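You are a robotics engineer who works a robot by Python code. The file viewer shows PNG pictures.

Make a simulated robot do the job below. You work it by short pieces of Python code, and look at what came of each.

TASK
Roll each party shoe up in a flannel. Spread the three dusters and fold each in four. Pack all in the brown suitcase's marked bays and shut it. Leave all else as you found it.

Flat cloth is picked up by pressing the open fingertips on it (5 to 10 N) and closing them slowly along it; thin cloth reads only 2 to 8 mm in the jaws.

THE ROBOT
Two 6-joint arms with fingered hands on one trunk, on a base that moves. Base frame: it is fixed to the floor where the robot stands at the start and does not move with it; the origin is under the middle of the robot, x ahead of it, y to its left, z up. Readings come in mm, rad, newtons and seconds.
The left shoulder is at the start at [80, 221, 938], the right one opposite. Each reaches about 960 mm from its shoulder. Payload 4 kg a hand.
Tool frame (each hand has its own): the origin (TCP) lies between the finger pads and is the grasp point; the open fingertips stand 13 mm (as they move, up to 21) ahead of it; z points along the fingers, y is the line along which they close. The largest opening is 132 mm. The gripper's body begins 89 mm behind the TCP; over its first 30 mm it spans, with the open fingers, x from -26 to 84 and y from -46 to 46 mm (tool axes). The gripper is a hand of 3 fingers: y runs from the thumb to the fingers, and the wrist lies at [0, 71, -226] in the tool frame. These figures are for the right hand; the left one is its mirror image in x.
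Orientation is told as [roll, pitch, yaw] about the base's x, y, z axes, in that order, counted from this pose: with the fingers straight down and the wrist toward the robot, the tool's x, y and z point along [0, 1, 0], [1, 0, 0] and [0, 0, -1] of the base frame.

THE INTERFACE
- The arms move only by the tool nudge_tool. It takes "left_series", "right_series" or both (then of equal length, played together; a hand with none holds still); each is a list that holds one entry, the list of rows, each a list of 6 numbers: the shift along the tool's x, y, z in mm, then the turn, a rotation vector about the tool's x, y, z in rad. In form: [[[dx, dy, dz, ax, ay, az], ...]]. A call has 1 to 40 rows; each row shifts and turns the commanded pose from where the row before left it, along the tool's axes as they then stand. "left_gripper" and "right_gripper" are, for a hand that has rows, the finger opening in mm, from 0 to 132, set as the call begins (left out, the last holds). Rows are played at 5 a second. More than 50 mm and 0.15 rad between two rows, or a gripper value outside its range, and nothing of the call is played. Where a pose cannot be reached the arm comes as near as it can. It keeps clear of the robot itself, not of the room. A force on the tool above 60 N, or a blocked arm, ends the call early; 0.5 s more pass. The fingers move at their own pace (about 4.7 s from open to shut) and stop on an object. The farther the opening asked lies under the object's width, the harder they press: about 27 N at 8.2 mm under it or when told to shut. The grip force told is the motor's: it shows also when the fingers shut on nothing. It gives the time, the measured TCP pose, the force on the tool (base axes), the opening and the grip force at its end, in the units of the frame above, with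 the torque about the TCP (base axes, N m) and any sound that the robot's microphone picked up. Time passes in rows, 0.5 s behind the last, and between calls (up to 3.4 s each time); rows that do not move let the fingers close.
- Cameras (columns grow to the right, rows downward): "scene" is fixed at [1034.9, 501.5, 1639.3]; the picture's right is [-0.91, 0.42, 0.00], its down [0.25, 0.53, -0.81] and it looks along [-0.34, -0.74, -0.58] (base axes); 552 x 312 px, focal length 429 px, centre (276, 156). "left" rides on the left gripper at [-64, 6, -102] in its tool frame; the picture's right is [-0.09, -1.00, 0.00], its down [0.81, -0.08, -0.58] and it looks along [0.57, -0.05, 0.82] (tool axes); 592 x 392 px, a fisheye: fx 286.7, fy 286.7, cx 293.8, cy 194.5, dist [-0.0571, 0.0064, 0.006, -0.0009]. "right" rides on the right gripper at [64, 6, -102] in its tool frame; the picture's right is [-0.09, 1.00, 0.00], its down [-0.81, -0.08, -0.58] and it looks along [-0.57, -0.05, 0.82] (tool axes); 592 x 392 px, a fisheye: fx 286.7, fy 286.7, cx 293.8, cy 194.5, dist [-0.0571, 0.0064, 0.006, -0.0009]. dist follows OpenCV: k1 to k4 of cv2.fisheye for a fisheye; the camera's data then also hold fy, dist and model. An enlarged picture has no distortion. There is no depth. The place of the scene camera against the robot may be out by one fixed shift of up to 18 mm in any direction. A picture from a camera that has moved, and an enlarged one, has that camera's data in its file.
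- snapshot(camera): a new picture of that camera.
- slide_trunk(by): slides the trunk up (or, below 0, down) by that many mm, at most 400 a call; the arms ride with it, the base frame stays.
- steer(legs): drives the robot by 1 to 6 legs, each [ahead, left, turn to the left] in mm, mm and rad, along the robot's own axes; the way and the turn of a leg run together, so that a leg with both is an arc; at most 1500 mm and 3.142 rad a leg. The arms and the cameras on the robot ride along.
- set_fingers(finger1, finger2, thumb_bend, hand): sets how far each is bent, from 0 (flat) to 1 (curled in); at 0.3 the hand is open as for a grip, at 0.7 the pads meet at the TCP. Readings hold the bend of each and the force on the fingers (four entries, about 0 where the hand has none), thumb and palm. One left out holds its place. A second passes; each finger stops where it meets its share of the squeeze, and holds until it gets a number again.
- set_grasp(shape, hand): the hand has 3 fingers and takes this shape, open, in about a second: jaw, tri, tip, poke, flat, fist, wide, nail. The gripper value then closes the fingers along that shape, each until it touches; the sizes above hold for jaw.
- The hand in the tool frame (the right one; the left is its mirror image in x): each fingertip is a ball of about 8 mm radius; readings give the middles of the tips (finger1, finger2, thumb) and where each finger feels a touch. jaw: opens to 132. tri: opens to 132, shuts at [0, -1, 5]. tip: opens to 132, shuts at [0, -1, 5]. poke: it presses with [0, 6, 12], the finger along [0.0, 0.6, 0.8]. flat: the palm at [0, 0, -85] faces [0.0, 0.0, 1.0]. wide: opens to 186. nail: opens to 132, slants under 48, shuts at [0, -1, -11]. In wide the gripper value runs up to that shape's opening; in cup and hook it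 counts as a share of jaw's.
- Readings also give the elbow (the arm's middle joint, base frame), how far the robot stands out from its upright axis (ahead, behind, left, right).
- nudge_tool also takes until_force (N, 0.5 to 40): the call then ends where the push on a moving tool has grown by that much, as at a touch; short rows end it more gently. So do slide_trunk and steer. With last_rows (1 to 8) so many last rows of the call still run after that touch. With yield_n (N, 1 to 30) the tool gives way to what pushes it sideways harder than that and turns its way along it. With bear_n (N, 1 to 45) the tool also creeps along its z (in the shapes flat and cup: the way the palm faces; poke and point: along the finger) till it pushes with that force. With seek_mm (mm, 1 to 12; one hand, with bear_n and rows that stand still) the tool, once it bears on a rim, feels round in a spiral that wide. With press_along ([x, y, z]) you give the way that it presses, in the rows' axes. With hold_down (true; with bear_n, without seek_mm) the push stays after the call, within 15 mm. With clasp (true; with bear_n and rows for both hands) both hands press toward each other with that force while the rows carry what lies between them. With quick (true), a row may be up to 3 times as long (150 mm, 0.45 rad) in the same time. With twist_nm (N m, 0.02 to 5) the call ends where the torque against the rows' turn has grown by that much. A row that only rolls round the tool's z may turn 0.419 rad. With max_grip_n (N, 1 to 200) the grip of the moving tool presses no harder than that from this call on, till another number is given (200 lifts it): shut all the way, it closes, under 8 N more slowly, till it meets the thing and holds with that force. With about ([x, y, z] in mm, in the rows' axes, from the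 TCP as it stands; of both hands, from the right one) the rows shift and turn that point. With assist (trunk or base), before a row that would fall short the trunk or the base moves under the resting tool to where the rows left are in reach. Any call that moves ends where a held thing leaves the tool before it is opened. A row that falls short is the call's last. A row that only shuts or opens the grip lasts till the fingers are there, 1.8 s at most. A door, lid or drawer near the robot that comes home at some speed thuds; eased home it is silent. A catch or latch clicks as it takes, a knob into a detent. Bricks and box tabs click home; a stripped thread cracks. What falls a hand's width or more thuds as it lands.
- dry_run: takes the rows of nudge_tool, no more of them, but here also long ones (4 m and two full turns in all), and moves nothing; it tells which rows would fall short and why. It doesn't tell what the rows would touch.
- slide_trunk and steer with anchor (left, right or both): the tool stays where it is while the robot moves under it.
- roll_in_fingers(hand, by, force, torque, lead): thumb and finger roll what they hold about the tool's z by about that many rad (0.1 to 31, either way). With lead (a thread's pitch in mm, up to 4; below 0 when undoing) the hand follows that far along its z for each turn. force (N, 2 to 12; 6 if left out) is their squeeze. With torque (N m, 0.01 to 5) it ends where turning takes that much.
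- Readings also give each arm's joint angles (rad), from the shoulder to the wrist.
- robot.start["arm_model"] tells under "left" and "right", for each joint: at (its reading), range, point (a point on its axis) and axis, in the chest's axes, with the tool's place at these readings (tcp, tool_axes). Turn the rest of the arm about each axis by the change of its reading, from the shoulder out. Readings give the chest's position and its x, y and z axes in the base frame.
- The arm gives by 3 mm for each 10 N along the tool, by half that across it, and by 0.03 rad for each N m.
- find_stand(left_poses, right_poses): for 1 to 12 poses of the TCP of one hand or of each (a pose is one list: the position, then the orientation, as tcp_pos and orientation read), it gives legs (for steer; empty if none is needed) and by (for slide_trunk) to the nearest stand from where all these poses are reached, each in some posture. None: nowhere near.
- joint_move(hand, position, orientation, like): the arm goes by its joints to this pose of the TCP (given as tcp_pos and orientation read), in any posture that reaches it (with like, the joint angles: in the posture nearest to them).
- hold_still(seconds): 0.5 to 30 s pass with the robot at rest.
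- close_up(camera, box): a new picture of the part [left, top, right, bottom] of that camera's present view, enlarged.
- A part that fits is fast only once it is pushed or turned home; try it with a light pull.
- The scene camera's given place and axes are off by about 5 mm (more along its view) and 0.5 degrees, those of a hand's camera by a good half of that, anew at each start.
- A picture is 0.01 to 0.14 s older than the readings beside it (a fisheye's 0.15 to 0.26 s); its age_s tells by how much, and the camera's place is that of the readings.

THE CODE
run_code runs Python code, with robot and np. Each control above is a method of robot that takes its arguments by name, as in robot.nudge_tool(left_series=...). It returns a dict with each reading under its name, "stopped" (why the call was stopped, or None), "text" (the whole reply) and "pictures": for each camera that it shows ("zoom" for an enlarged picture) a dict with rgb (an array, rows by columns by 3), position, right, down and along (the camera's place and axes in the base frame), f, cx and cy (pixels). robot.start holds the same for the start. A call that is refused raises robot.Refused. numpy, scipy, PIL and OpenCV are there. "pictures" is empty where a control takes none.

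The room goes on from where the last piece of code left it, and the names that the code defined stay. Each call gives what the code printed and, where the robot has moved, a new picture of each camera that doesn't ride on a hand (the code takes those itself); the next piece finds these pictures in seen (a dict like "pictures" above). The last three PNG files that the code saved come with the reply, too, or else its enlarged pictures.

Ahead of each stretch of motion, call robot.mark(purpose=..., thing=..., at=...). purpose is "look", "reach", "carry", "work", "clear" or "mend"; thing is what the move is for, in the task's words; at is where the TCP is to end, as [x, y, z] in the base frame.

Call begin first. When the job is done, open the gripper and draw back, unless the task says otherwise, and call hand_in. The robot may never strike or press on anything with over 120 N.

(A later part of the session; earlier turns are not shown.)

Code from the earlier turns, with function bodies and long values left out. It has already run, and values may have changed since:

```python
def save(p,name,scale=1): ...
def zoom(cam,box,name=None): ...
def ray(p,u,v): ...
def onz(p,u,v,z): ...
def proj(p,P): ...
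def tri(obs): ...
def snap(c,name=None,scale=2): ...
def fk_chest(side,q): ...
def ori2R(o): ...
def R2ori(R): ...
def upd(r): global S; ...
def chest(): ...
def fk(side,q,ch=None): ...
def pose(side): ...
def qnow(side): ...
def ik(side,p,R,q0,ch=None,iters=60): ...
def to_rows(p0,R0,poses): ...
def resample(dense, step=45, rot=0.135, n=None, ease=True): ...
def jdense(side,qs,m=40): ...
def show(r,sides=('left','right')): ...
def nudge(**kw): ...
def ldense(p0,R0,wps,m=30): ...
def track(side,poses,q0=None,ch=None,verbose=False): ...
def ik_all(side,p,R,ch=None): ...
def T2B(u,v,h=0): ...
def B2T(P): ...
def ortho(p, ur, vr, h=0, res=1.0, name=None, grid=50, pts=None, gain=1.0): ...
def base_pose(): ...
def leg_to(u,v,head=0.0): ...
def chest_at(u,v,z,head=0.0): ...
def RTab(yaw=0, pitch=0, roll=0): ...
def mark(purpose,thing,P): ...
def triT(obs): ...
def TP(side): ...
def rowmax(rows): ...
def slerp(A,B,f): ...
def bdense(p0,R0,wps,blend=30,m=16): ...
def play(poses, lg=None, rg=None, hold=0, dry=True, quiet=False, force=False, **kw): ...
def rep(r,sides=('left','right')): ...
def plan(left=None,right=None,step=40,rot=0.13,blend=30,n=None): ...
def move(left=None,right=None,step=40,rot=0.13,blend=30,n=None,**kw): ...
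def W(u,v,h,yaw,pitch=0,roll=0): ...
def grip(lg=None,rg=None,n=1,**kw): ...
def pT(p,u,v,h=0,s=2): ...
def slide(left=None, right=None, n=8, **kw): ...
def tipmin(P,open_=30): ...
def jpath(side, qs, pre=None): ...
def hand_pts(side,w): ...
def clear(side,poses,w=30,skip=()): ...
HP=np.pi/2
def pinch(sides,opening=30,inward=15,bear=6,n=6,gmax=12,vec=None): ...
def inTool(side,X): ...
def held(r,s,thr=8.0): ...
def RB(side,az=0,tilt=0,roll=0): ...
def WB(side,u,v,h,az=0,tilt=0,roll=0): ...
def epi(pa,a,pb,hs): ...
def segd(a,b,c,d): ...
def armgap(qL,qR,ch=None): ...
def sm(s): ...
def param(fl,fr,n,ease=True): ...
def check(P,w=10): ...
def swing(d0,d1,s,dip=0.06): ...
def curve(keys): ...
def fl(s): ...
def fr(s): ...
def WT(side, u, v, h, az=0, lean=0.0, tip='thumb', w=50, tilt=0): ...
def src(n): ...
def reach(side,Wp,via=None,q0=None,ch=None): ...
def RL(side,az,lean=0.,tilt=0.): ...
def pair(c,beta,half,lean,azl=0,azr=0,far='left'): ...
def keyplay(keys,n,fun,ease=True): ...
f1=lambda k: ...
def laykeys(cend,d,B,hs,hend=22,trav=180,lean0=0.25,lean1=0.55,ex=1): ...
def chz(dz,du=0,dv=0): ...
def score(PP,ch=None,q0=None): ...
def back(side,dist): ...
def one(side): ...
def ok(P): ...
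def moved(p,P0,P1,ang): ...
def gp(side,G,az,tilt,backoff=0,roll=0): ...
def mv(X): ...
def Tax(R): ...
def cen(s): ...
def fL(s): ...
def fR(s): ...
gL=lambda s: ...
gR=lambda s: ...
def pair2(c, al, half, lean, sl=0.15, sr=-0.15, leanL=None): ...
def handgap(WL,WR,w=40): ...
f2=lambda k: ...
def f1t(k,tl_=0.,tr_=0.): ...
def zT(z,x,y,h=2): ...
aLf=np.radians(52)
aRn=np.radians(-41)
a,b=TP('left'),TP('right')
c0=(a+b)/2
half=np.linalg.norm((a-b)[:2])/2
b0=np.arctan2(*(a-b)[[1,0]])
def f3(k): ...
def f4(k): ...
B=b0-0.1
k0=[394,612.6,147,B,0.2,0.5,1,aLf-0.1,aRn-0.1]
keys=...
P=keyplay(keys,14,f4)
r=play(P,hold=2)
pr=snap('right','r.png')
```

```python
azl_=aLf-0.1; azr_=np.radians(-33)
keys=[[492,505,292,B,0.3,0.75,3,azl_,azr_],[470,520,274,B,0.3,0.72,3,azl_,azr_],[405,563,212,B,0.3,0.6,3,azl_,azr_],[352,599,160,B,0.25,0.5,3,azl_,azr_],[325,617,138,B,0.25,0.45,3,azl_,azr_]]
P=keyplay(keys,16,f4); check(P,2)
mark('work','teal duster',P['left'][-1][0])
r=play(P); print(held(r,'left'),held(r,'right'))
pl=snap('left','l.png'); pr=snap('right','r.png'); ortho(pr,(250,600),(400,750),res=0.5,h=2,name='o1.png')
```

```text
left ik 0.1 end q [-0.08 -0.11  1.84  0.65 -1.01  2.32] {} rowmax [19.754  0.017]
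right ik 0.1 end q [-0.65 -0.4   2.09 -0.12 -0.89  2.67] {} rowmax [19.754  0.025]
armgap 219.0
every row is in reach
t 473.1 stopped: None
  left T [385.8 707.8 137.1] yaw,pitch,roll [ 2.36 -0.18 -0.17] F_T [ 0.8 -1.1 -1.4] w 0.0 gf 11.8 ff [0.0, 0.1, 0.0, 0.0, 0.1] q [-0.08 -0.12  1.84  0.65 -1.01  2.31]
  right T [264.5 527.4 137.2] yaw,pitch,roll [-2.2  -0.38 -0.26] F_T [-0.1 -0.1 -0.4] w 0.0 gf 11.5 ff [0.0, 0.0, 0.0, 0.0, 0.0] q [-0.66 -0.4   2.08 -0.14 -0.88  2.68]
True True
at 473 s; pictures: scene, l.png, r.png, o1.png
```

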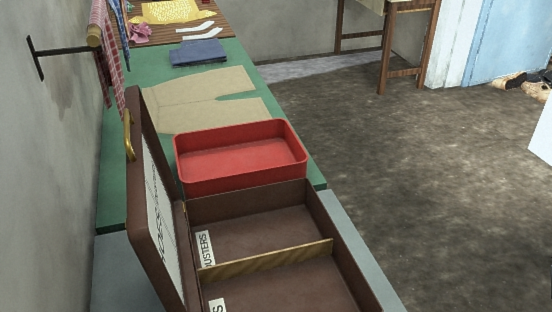

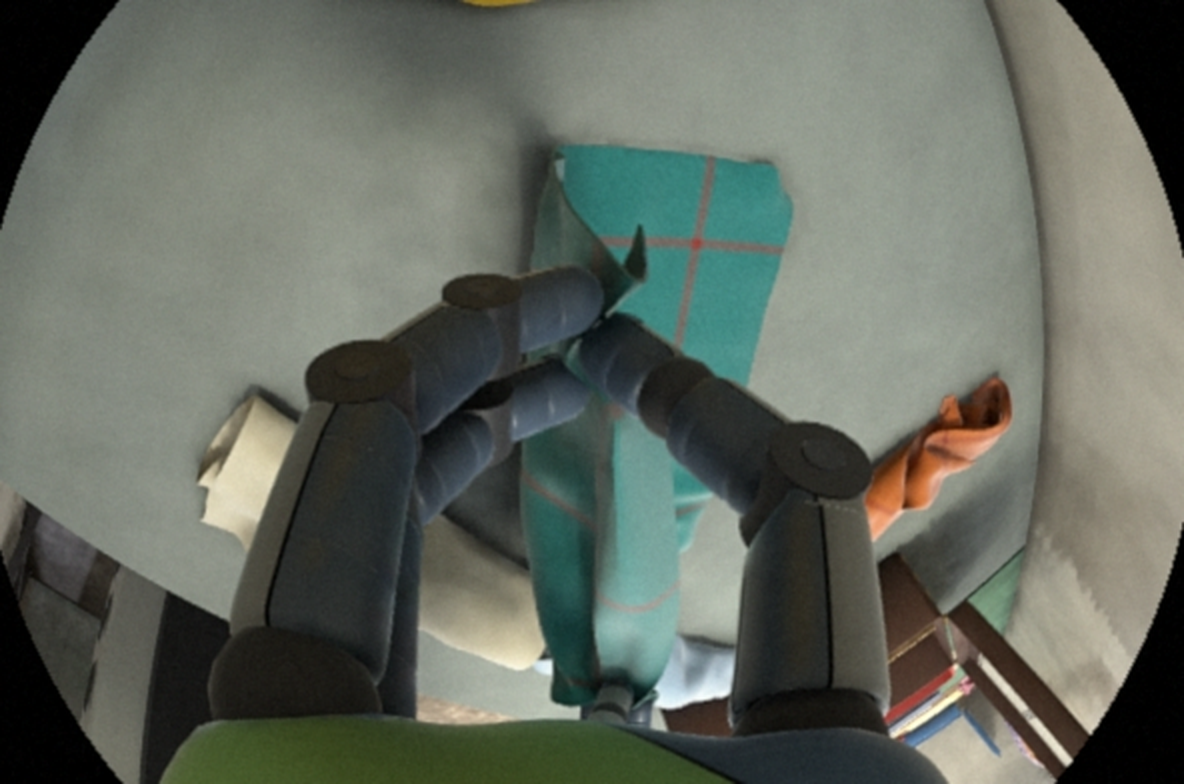

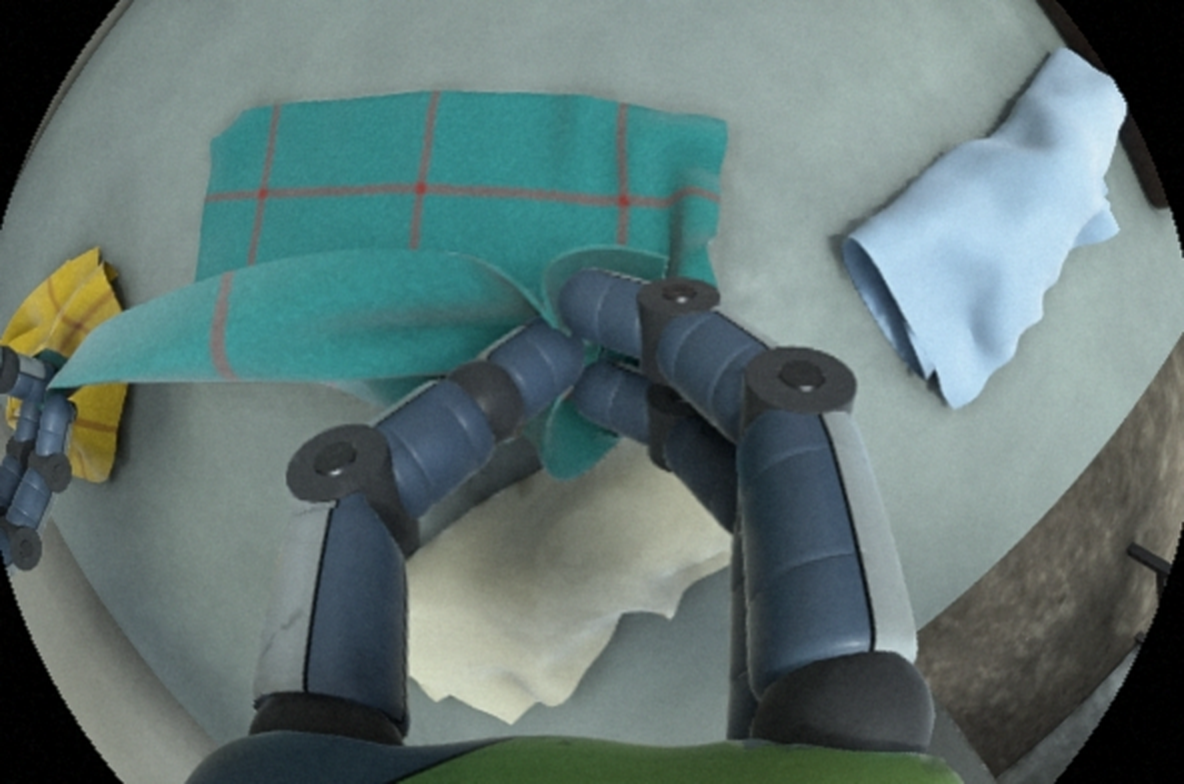

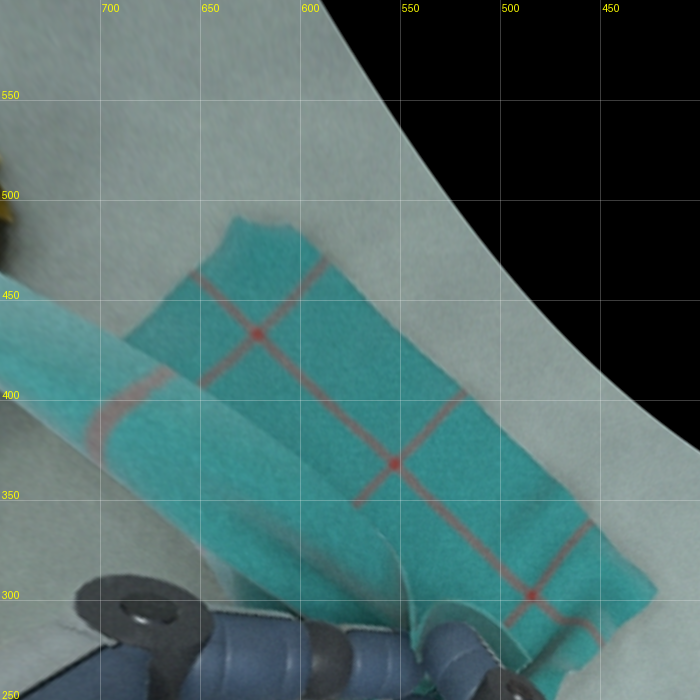

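```python
a,b=TP('left'),TP('right')
tL=np.array([451,639,19.]); tR=np.array([321.8,475.2,19.])
def mid(p,q,s,up): 
    x=p+(q-p)*s; x[2]+=up; return x
kL=curve([list(a)+[azl_,0.25],list(mid(a,tL,0.55,16))+[np.radians(41),0.1],list(tL+[-2,2,14])+[np.radians(38),0],list(tL)+[np.radians(38),0]])
kR=curve([list(b)+[azr_,0.45],list(mid(b,tR,0.55,16))+[np.radians(-40),0.2],list(tR+[-2,2,14])+[np.radians(-44),0],list(tR)+[np.radians(-44),0]])
P=param(lambda s:(lambda k:(T2B(*k[:3]),RL('left',k[3],k[4])))(kL(s)),lambda s:WB('right',*kR(s)),14); check(P,2)
mark('work','teal duster',T2B(*tL))
r=play(P); print(held(r,'left'),held(r,'right'))
pl=snap('left','l.png'); pr=snap('right','r.png')
```

```text
left ik 0.0 end q [-0.27  0.28  1.08  0.53 -0.85  2.26] {} rowmax [14.047  0.03 ]
right ik 0.1 end q [-0.14 -0.14  1.59  0.51 -0.93  2.28] {} rowmax [12.929  0.055]
armgap 209.0
every row is in reach
t 476.6 stopped: None
  left T [451.3 638.8  19.2] yaw,pitch,roll [ 2.24 -0.   -0.  ] F_T [ 0.9  0.1 -1.1] w 0.0 gf 12.2 ff [0.0, 0.1, 0.1, 0.0, 0.0] q [-0.27  0.27  1.11  0.53 -0.85  2.26]
  right T [321.5 475.6  19.6] yaw,pitch,roll [-2.33  0.    0.  ] F_T [-0.1 -0.2  0.4] w 0.0 gf 11.6 ff [0.0, 0.1, 0.0, 0.0, 0.0] q [-0.14 -0.15  1.61  0.52 -0.94  2.28]
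True True
at 477 s; pictures: scene, l.png, r.png
```

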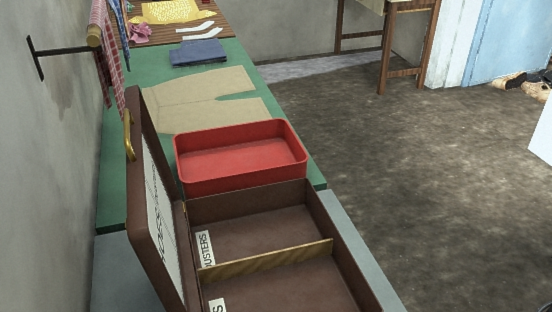

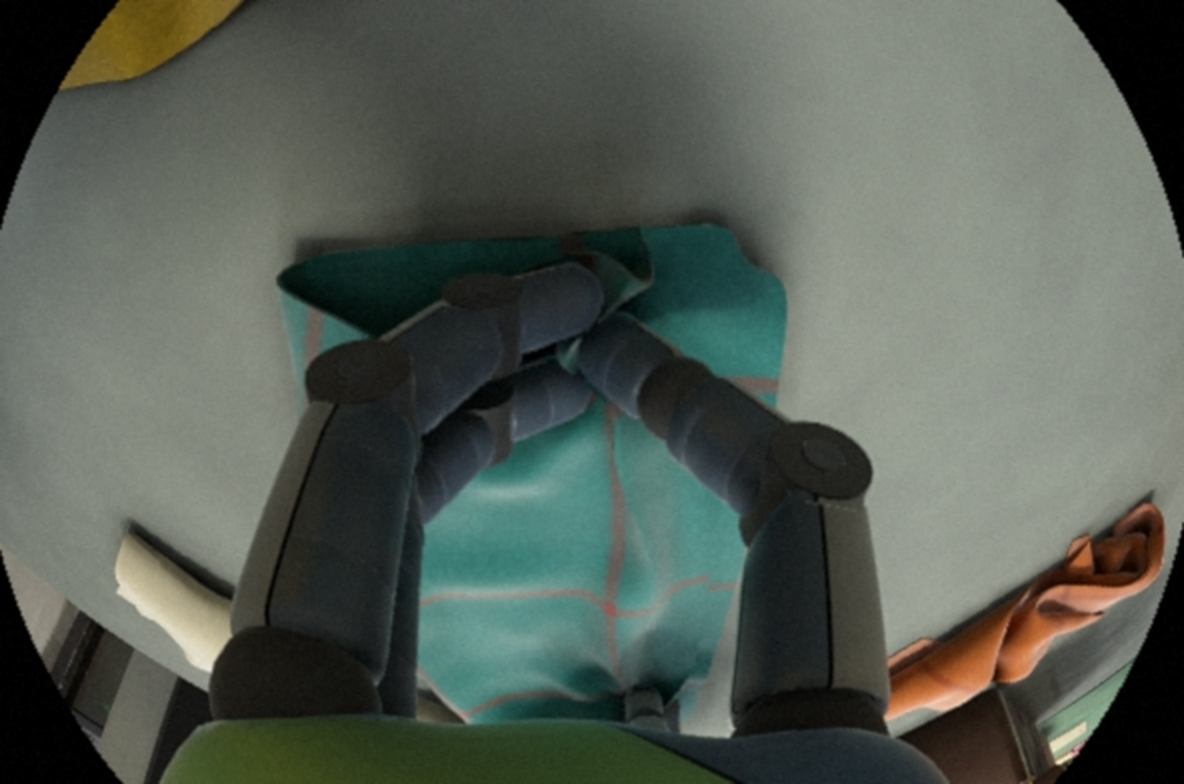

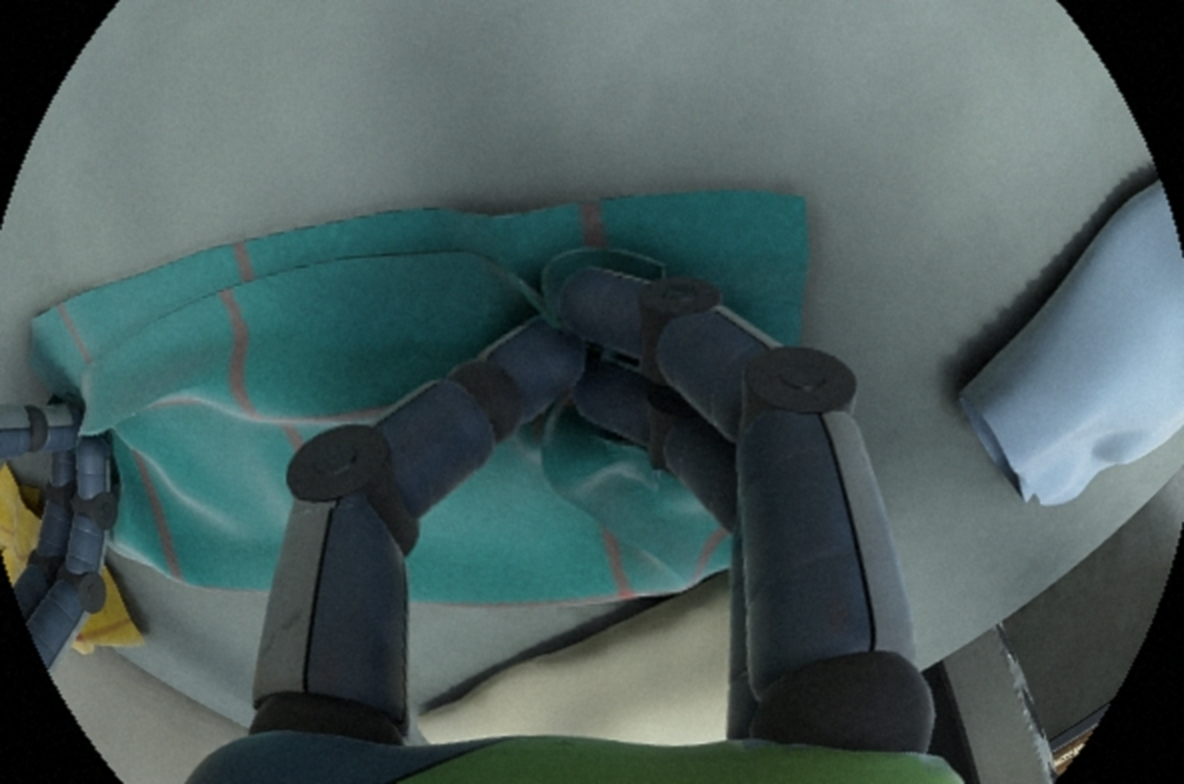

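```python
mark('work','teal duster',T2B(500,620,16))
r=nudge(left_series=[[[0.]*6]*4],right_series=[[[0.]*6]*4],bear_n=4); rep(r)
n=7
r=nudge(left_series=[[[0,-17/n,0,0,0,0]]*n],right_series=[[[0,19/n,0,0,0,0]]*n],left_gripper=36,right_gripper=38,bear_n=4); rep(r)
pl=snap('left','l.png'); pr=snap('right','r.png')
```

```text
t 478.5 stopped: None
  left T [452.4 638.6  15.7] yaw,pitch,roll [ 2.24 -0.01 -0.01] F_T [-0.3  0.9  5.6] w 0.0 gf 12.2 ff [0.1, 0.0, 0.0, 0.0, 0.0] q [-0.27  0.28  1.08  0.55 -0.83  2.25]
  right T [321.5 475.8  18.2] yaw,pitch,roll [-2.33 -0.    0.  ] F_T [ 0.5 -0.1  3.3] w 0.0 gf 11.9 ff [0.0, 0.1, 0.0, 0.1, 0.1] q [-0.14 -0.15  1.6   0.52 -0.93  2.27]
  > left_mean force: [0.64, 0.39, 0.77]
  > right_mean force: [-0.09, -0.13, 2.16]
t 480.5 stopped: None
  left T [461.8 625.3  14.3] yaw,pitch,roll [ 2.24 -0.   -0.  ] F_T [0.9 0.8 2.9] w 25.3 gf 2.1 ff [0.1, 0.0, 0.0, 0.0, 0.1] q [-0.3   0.32  1.01  0.54 -0.81  2.26]
  right T [308.7 462.2  15.6] yaw,pitch,roll [-2.33 -0.    0.  ] F_T [1.1 1.  3.4] w 38.1 gf 0.0 ff [0.1, 0.0, 0.0, 0.0, 0.1] q [-0.1  -0.18  1.62  0.54 -0.94  2.22]
at 481 s; pictures: scene, l.png, r.png
```

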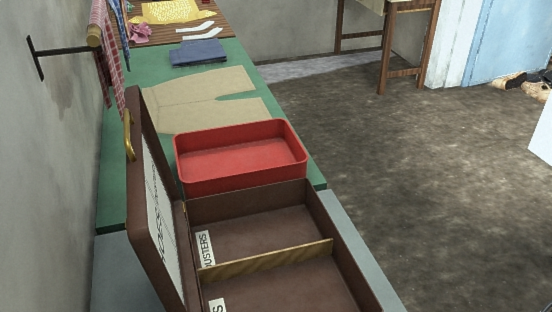

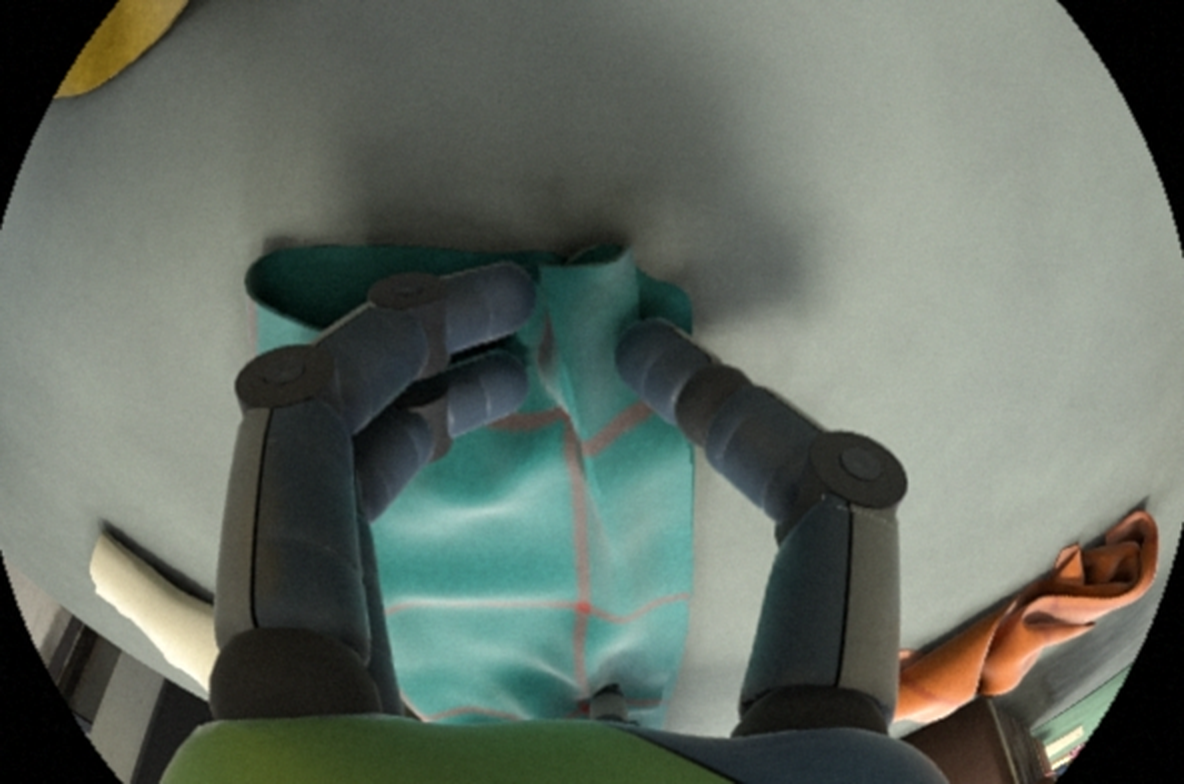

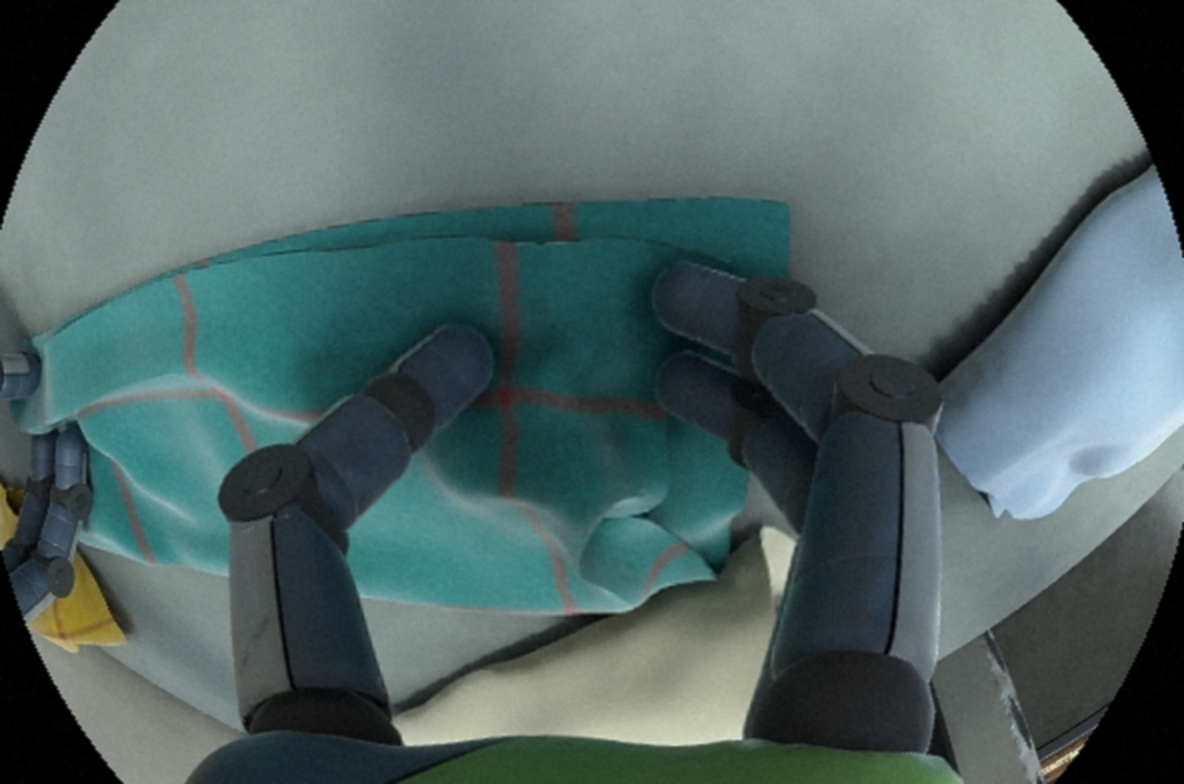

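```python
mark('work','teal duster',T2B(500,615,15))
r=slide((38,-8,0),(52,-16,0),n=7,bear_n=4)
al=np.radians(-45)
a,b=TP('left'),TP('right')
L=[WB('left',a[0],a[1],55,np.radians(38)),WB('left',420,660,130,0,0.25),WB('left',345,650,140,al,0.45)]
Rr=[WB('right',b[0],b[1],55,np.radians(-44)),WB('right',440,500,135,al,0.15)]
P=plan(L,Rr,step=28); check(P,38); print(min(handgap(x,y,38) for x,y in zip(P['left'],P['right'])))
mark('clear','teal duster',P['left'][-1][0])
r=play(P,lg=40,rg=40)
pl=snap('left','l.png'); pr=snap('right','r.png'); ortho(pr,(200,620),(380,800),res=0.6,h=3,name='o1.png')
```

```text
t 482.5 stopped: None
  left T [500.2 616.8  15.2] yaw,pitch,roll [ 2.24 -0.   -0.  ] F_T [ 0.  -0.1  3.1] w 24.5 gf 0.2 ff [0.0, 0.1, 0.0, 0.0, 0.0] q [-0.29  0.48  0.78  0.59 -0.74  2.19]
  right T [360.2 446.2  14.9] yaw,pitch,roll [-2.33  0.    0.  ] F_T [-1.5  0.6  5.4] w 29.9 gf 1.0 ff [0.0, 0.0, 0.0, 0.0, 0.0] q [-0.04 -0.05  1.49  0.57 -0.98  2.17]
left ik 0.1 end q [-0.14 -0.02  1.76  0.82 -1.81  0.93] {} rowmax [27.033  0.128]
right ik 0.1 end q [-0.23  0.1   1.65  0.28 -1.1   2.49] {} rowmax [12.477  0.015]
armgap 174.0
every row is in reach
77.0
t 485.9 stopped: None
  left T [344.1 651.1 138. ] yaw,pitch,roll [ 0.73 -0.31 -0.33] F_T [ 2.   0.8 -1.9] w 40.1 gf 0.1 ff [0.0, 0.0, 0.1, 0.1, 0.0] q [-0.14 -0.03  1.77  0.82 -1.81  0.93]
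  right T [440.5 499.2 133.7] yaw,pitch,roll [-2.36 -0.11 -0.11] F_T [-0.5 -0.1 -0.2] w 40.6 gf 0.1 ff [0.0, 0.0, 0.0, 0.0, 0.1] q [-0.22  0.1   1.66  0.28 -1.1   2.49]
at 486 s; pictures: scene, l.png, r.png, o1.png
```

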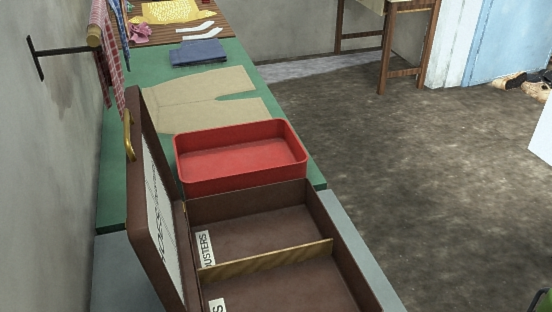

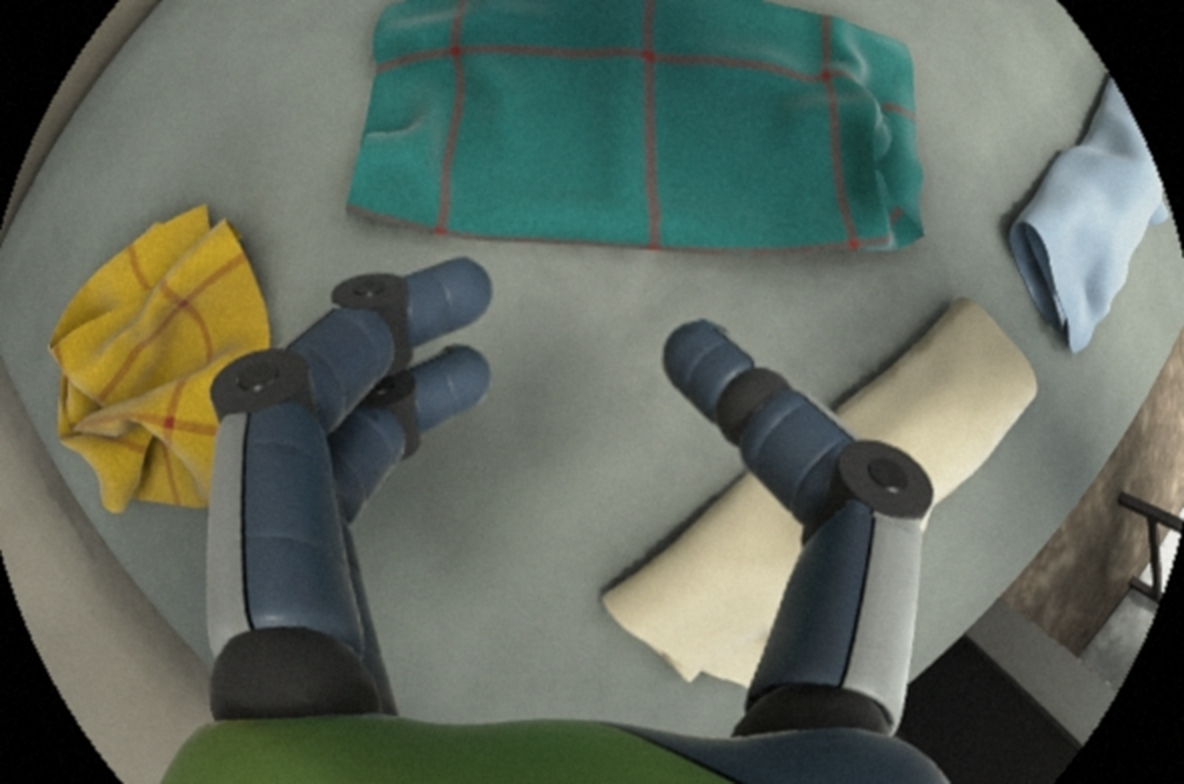

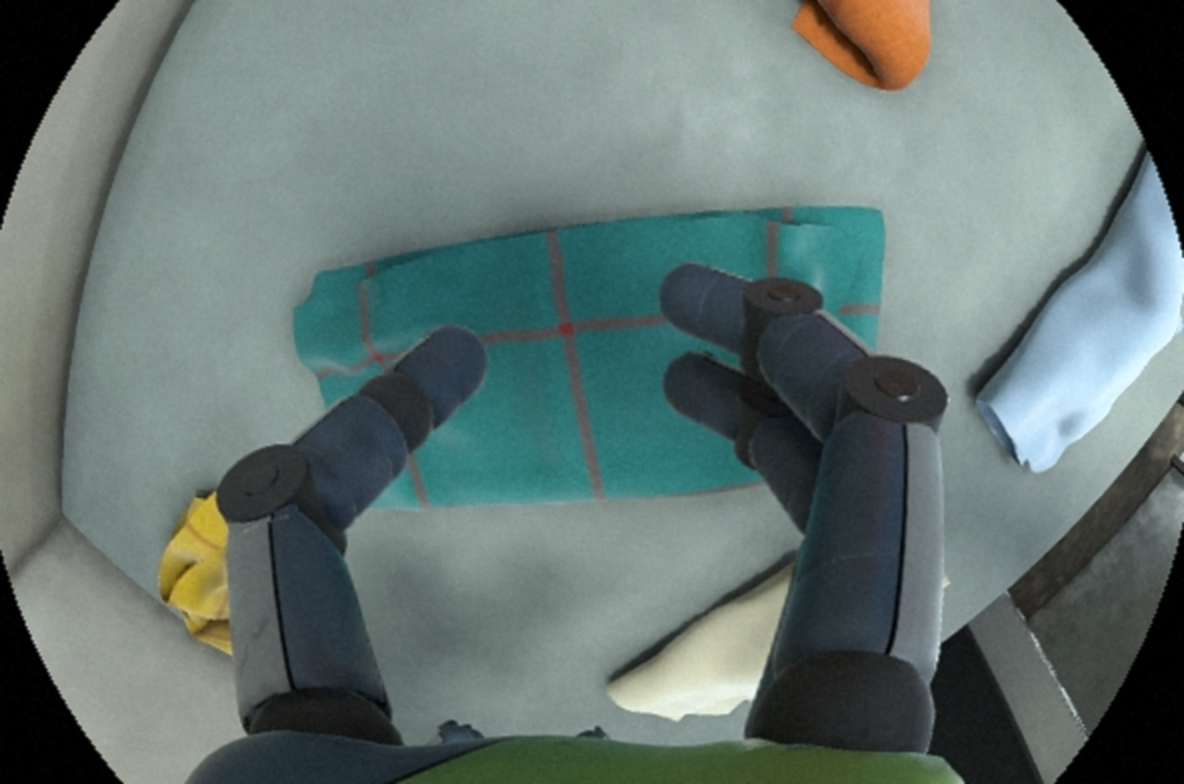

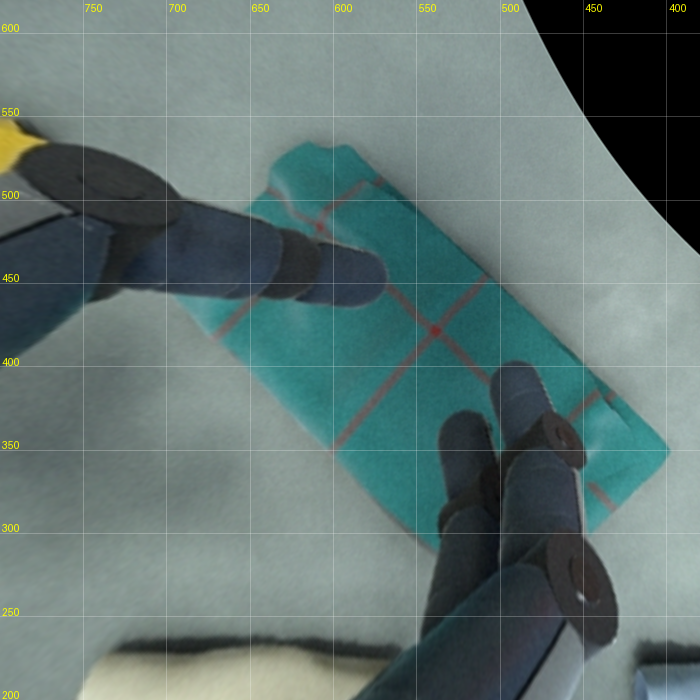

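```python
def pair3(c,al,hf,leanL,leanR,sl=0.13,sr=-0.13):
    e=np.array([np.cos(al),np.sin(al),0.]); c=np.array(c,float)
    return {'left':(T2B(*(c-hf*e)),RL('left',al,leanL,sl)),'right':(T2B(*(c+hf*e)),RL('right',al,leanR,sr))}
s1=(pT(pr,551,230,h=4)+pT(pr,551,230,h=4))/2; s2=pT(pl,654,246,h=6); s3=pT(pr,599,497,h=6); print(s1.round(1),s2.round(1),s3.round(1),pT(pl,649,56,h=4).round(1),pT(pr,567,328,h=4).round(1))
c2=(s1+(s2+s3)/2)/2; al=np.arctan2(*(s1-(s2+s3)/2)[[1,0]]); print(c2,np.degrees(al),np.linalg.norm(s1-(s2+s3)/2))
Wa=pair3((c2[0],c2[1],62),al,53,-0.04,0.04,0.18,-0.1); Wb=pair3((c2[0],c2[1],21),al,47,-0.04,0.04,0.15,-0.13)
P=plan([Wa['left'],Wb['left']],[Wa['right'],Wb['right']],step=22); check(P,42); print(min(handgap(x,y,42) for x,y in zip(P['left'],P['right'])))
```

```text
[455.4 507.5   4. ] [349.7 601.6   6. ] [351.7 599.5   6. ] [422.3 540.2   4. ] [422.1 538.    4. ]
[403.05  554.025   5.   ] -41.628443962820086 140.08708898396023
left ik 0.0 end q [-0.37  0.25  1.14  0.66 -1.53  1.09] {} rowmax [19.988  0.056]
right ik 0.0 end q [-0.17  0.28  1.1   0.59 -0.98  2.28] {} rowmax [16.514  0.058]
armgap 94.0
every row is in reach
10.6
at 486 s; pictures: scene
```

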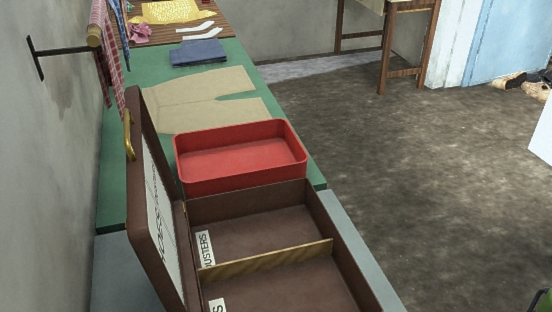

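```python
def FM(r,s): return np.array(r[s+'_force'],float),np.array(r[s+'_moment'],float)
def cop(r0,r1,s):
    F0,M0=FM(r0,s); F1,M1=FM(r1,s); R=pose(s)[1]; F=R.T@(F1-F0); M=R.T@(M1-M0)*1000
    z=12.; return 'Fz %.1f x %.0f y %.0f'%(-F[2],(z*F[0]-M[1])/F[2],(M[0]+z*F[1])/F[2])
mark('reach','teal duster',P['left'][-1][0])
r0=play(P,lg=42,rg=42)
pl=snap('left','l.png'); pr=snap('right','r.png')
mark('work','teal duster',P['left'][-1][0])
r1=nudge(left_series=[[[0.]*6]*7],right_series=[[[0.]*6]*7],bear_n=7); rep(r1); print(cop(r0,r1,'left'),cop(r0,r1,'right'))
```

```text
t 488.0 stopped: None
  left T [368.1 585.4  21.2] yaw,pitch,roll [ 0.84 -0.14 -0.07] F_T [ 0.9  1.  -1.1] w 41.8 gf 0.0 ff [0.0, 0.0, 0.0, 0.0, 0.0] q [-0.38  0.24  1.16  0.66 -1.54  1.09]
  right T [438.3 523.   21.4] yaw,pitch,roll [-2.3   0.12  0.05] F_T [-0.2 -0.2  0.1] w 42.8 gf 0.0 ff [0.0, 0.0, 0.1, 0.0, 0.0] q [-0.17  0.27  1.12  0.58 -0.99  2.29]
t 489.7 stopped: None
  left T [369.9 584.8  16. ] yaw,pitch,roll [ 0.84 -0.14 -0.08] F_T [0.4 2.1 5.6] w 41.8 gf 0.0 ff [0.1, 0.0, 0.0, 0.0, 0.0] q [-0.37  0.26  1.12  0.67 -1.52  1.07]
  right T [438.2 523.4  16. ] yaw,pitch,roll [-2.31  0.12  0.06] F_T [-0.7  0.2  8.7] w 41.7 gf 0.0 ff [0.0, 0.1, 0.0, 0.0, 0.2] q [-0.17  0.28  1.09  0.59 -0.97  2.27]
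  > left_mean force: [0.43, 1.4, 4.34]
  > right_mean force: [0.03, -0.12, 5.24]
Fz 6.8 x 10 y -36 Fz 8.4 x 3 y 5
at 490 s; pictures: scene, l.png, r.png
```

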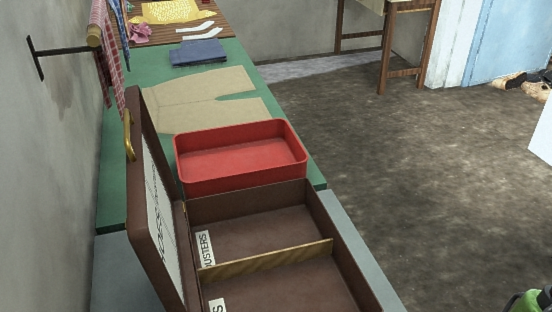

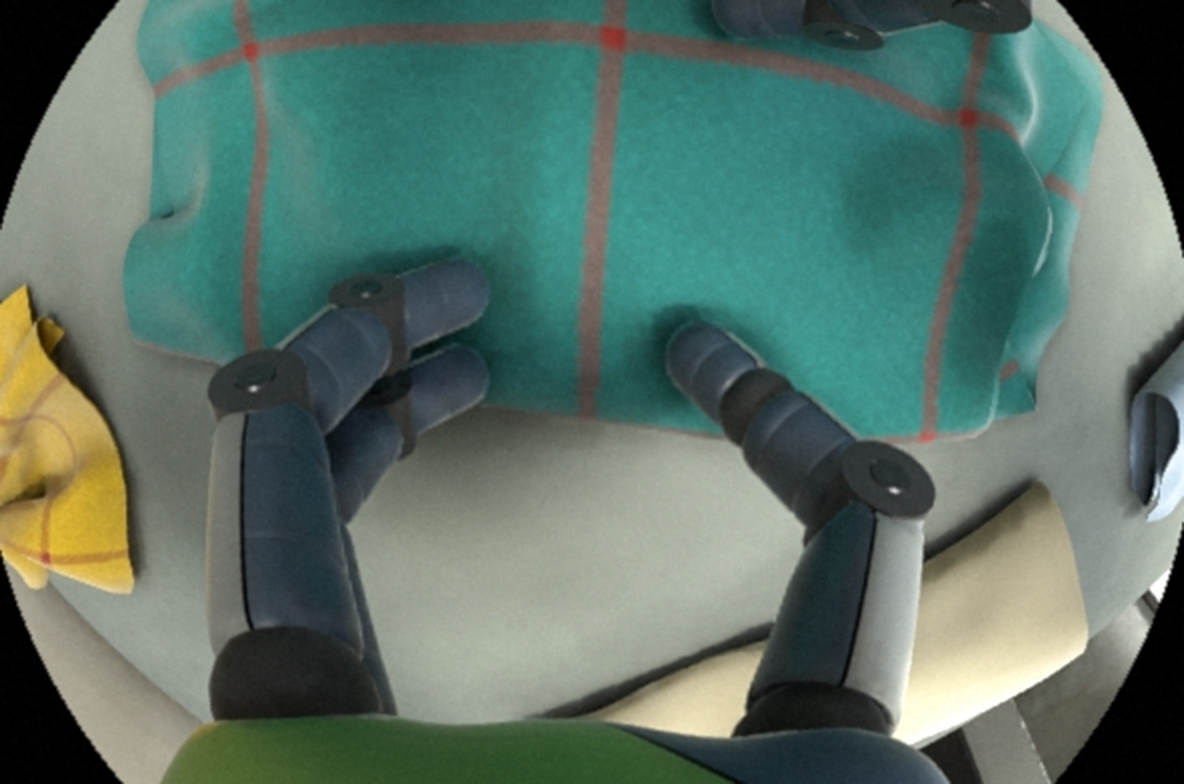

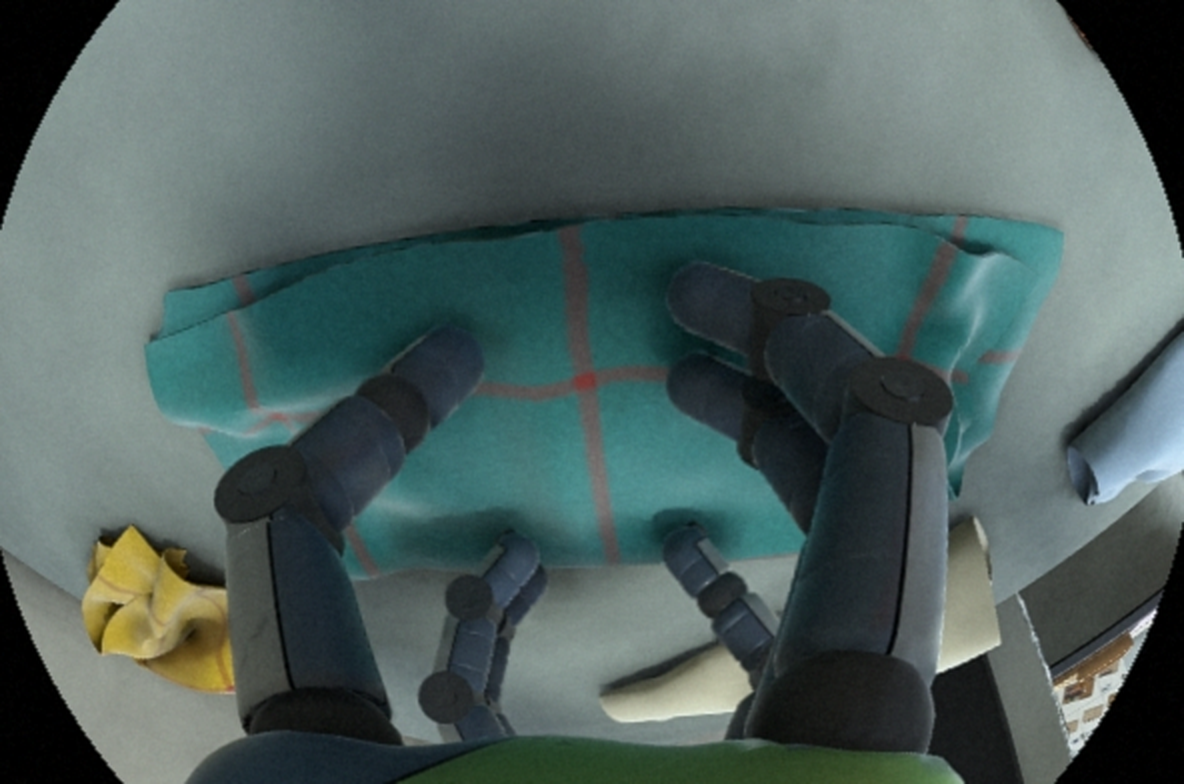

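```python
r1=nudge(left_series=[[[0,0,0,0.035,0,0]]+[[0.]*6]*3],right_series=[[[0.]*6]*4],bear_n=7); rep(r1); print(cop(r0,r1,'left'),cop(r0,r1,'right'))
```

```text
t 490.9 stopped: None
  left T [370.5 584.9  16.3] yaw,pitch,roll [ 0.84 -0.11 -0.09] F_T [1.5 1.9 5.9] w 41.7 gf 0.0 ff [0.0, 0.0, 0.1, 0.0, 0.0] q [-0.36  0.27  1.1   0.69 -1.54  1.06]
  right T [438.2 523.3  16.2] yaw,pitch,roll [-2.31  0.12  0.06] F_T [-0.6 -0.3  6.5] w 42.2 gf 0.0 ff [0.0, 0.0, 0.0, 0.0, 0.1] q [-0.17  0.28  1.09  0.59 -0.97  2.28]
  > left_mean force: [1.93, 2.36, 7.05]
  > right_mean force: [-0.46, -0.36, 7.48]
Fz 6.9 x 18 y 5 Fz 6.3 x 5 y 26
at 491 s; pictures: scene
```

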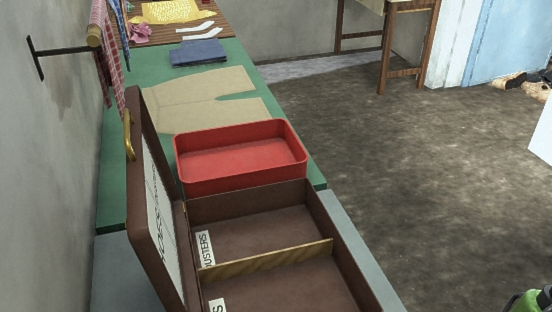

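```python
r=nudge(left_series=[[[0.]*6]*9],right_series=[[[0,0,0,-0.012,0,0]]+[[0.]*6]*8],left_gripper=0,right_gripper=0,bear_n=7,max_grip_n=12); rep(r)
print(held(r,'left'),held(r,'right'),r['left_fingertips'],r['right_fingertips'])
pl=snap('left','l.png'); pr=snap('right','r.png')
```

```text
t 493.3 stopped: None
  left T [370.7 584.3  16. ] yaw,pitch,roll [ 0.84 -0.11 -0.09] F_T [2.3 1.5 5.2] w 5.4 gf 11.1 ff [0.1, 0.0, 0.0, 0.1, 0.0] q [-0.36  0.27  1.09  0.69 -1.53  1.06]
  right T [437.6 523.2  15.8] yaw,pitch,roll [-2.3   0.14  0.05] F_T [-0.8 -0.6  6.7] w 5.8 gf 0.3 ff [0.1, 0.0, 0.0, 0.0, 0.0] q [-0.17  0.28  1.08  0.58 -0.98  2.29]
  > left_mean force: [2.56, 1.62, 6.98]
  > right_mean force: [-0.45, -0.33, 7.07]
True False [[-11.9, 10.6, 6.1], [12.0, 10.4, 4.3], [0.7, -12.4, 4.0]] [[12.0, 11.7, 4.5], [-11.5, 7.3, 5.1], [0.0, -12.8, 2.9]]
at 494 s; pictures: scene, l.png, r.png
```

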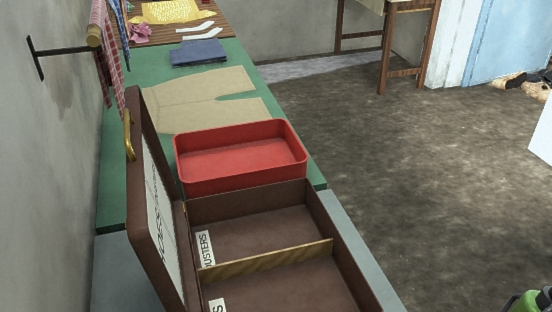

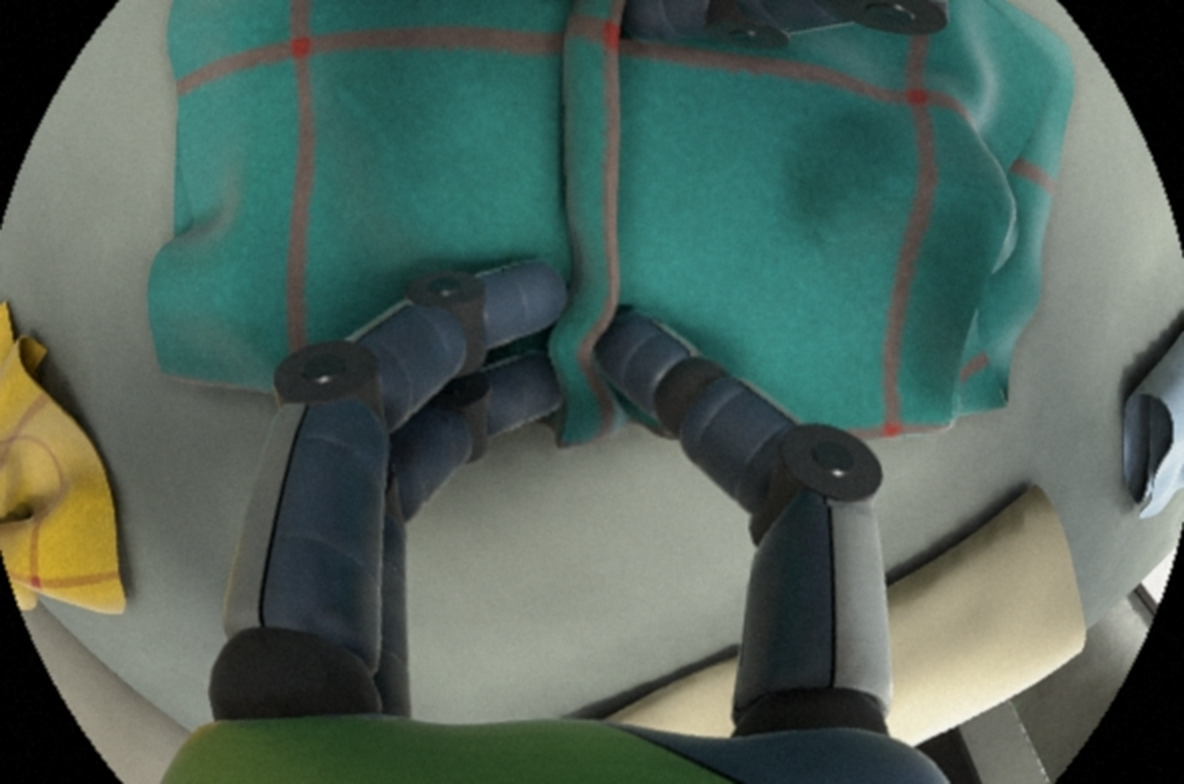

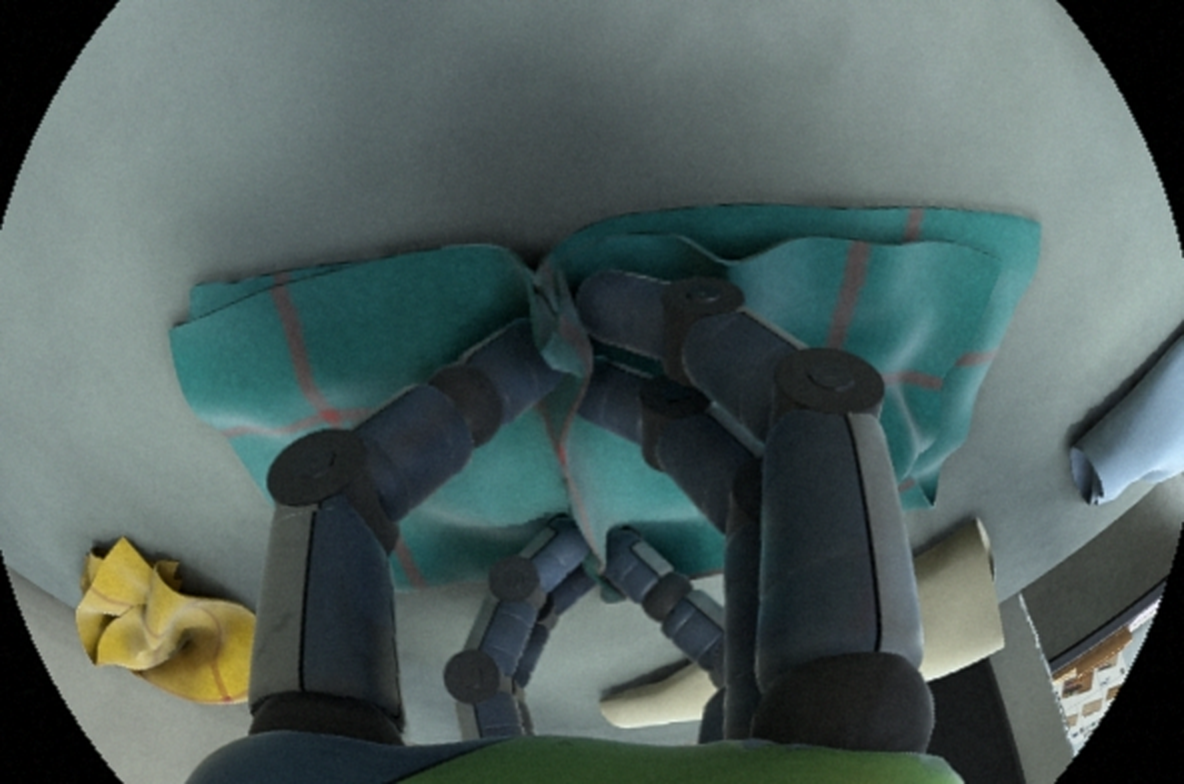

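```python
r=nudge(left_series=[[[0.]*6]*3],right_series=[[[0.]*6]*3],bear_n=7); rep(r)
print(held(r,'left'),held(r,'right'),r['left_fingertips'],r['right_fingertips'])
a,b=TP('left'),TP('right'); c0=(a+b)/2; hf2=np.linalg.norm((a-b)[:2])/2; al0=np.arctan2(*(b-a)[[1,0]]); print(c0,hf2,np.degrees(al0))
f5=lambda k: pair3(k[:3],k[3],hf2+k[6],k[4],k[5],0.17,-0.15)
up=[[c0[0],c0[1],c0[2],al0,0,0.03,0],[c0[0]-2,c0[1],90,al0+0.03,0,0,1],[385,560,150,np.radians(-30),-0.05,-0.05,1],[345,572,170,np.radians(-12),-0.15,-0.2,1]]
P=keyplay(up,16,f5); check(P,2); print(min(handgap(x,y,2) for x,y in zip(P['left'],P['right'])))
if held(r,'left') and held(r,'right'):
    mark('work','teal duster',P['left'][-1][0])
    r=play(P); print(held(r,'left'),held(r,'right'))
pl=snap('left','l.png'); pr=snap('right','r.png')
```

```text
t 494.9 stopped: None
  left T [371.3 584.1  14.8] yaw,pitch,roll [ 0.84 -0.11 -0.1 ] F_T [2.  1.8 8.7] w 4.8 gf 11.6 ff [0.1, 0.1, 0.1, 0.0, 0.1] q [-0.36  0.27  1.08  0.69 -1.53  1.06]
  right T [436.7 523.8  14.8] yaw,pitch,roll [-2.3   0.14  0.05] F_T [-1.2  0.4  6. ] w 4.9 gf 11.9 ff [0.0, 0.0, 0.1, 0.0, 0.0] q [-0.17  0.29  1.08  0.58 -0.97  2.28]
  > left_mean force: [3.05, 0.85, 5.49]
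  > right_mean force: [-1.5, 0.65, 5.72]
True True [[-11.1, 10.5, 6.4], [12.1, 6.3, 2.5], [0.3, -8.5, 2.8]] [[12.8, 7.9, 3.1], [-12.2, 5.5, 4.9], [0.0, -10.1, 3.0]]
[404.   553.95  14.8 ] 44.478225009548225 -42.676624551375646
left ik 0.1 end q [-0.56 -0.01  1.91  0.46 -1.56  1.92] {} rowmax [16.066  0.078]
right ik 0.0 end q [-0.14  0.18  1.61  0.88 -1.54  2.06] {} rowmax [15.8    0.083]
armgap 89.0
every row is in reach
12.1
t 498.6 stopped: None
  left T [299.6 582.1 166.4] yaw,pitch,roll [ 1.35 -0.2   0.11] F_T [ 4.1  0.6 -1.4] w 4.1 gf 12.1 ff [0.0, 0.0, 0.0, 0.0, 0.1] q [-0.56 -0.02  1.92  0.46 -1.55  1.92]
  right T [387.8 562.3 165.8] yaw,pitch,roll [-1.78  0.11  0.23] F_T [-2.5  0.6  0.4] w 4.2 gf 12.1 ff [0.0, 0.1, 0.1, 0.0, 0.0] q [-0.15  0.17  1.61  0.88 -1.54  2.05]
True True
at 500 s; pictures: scene, l.png, r.png
```

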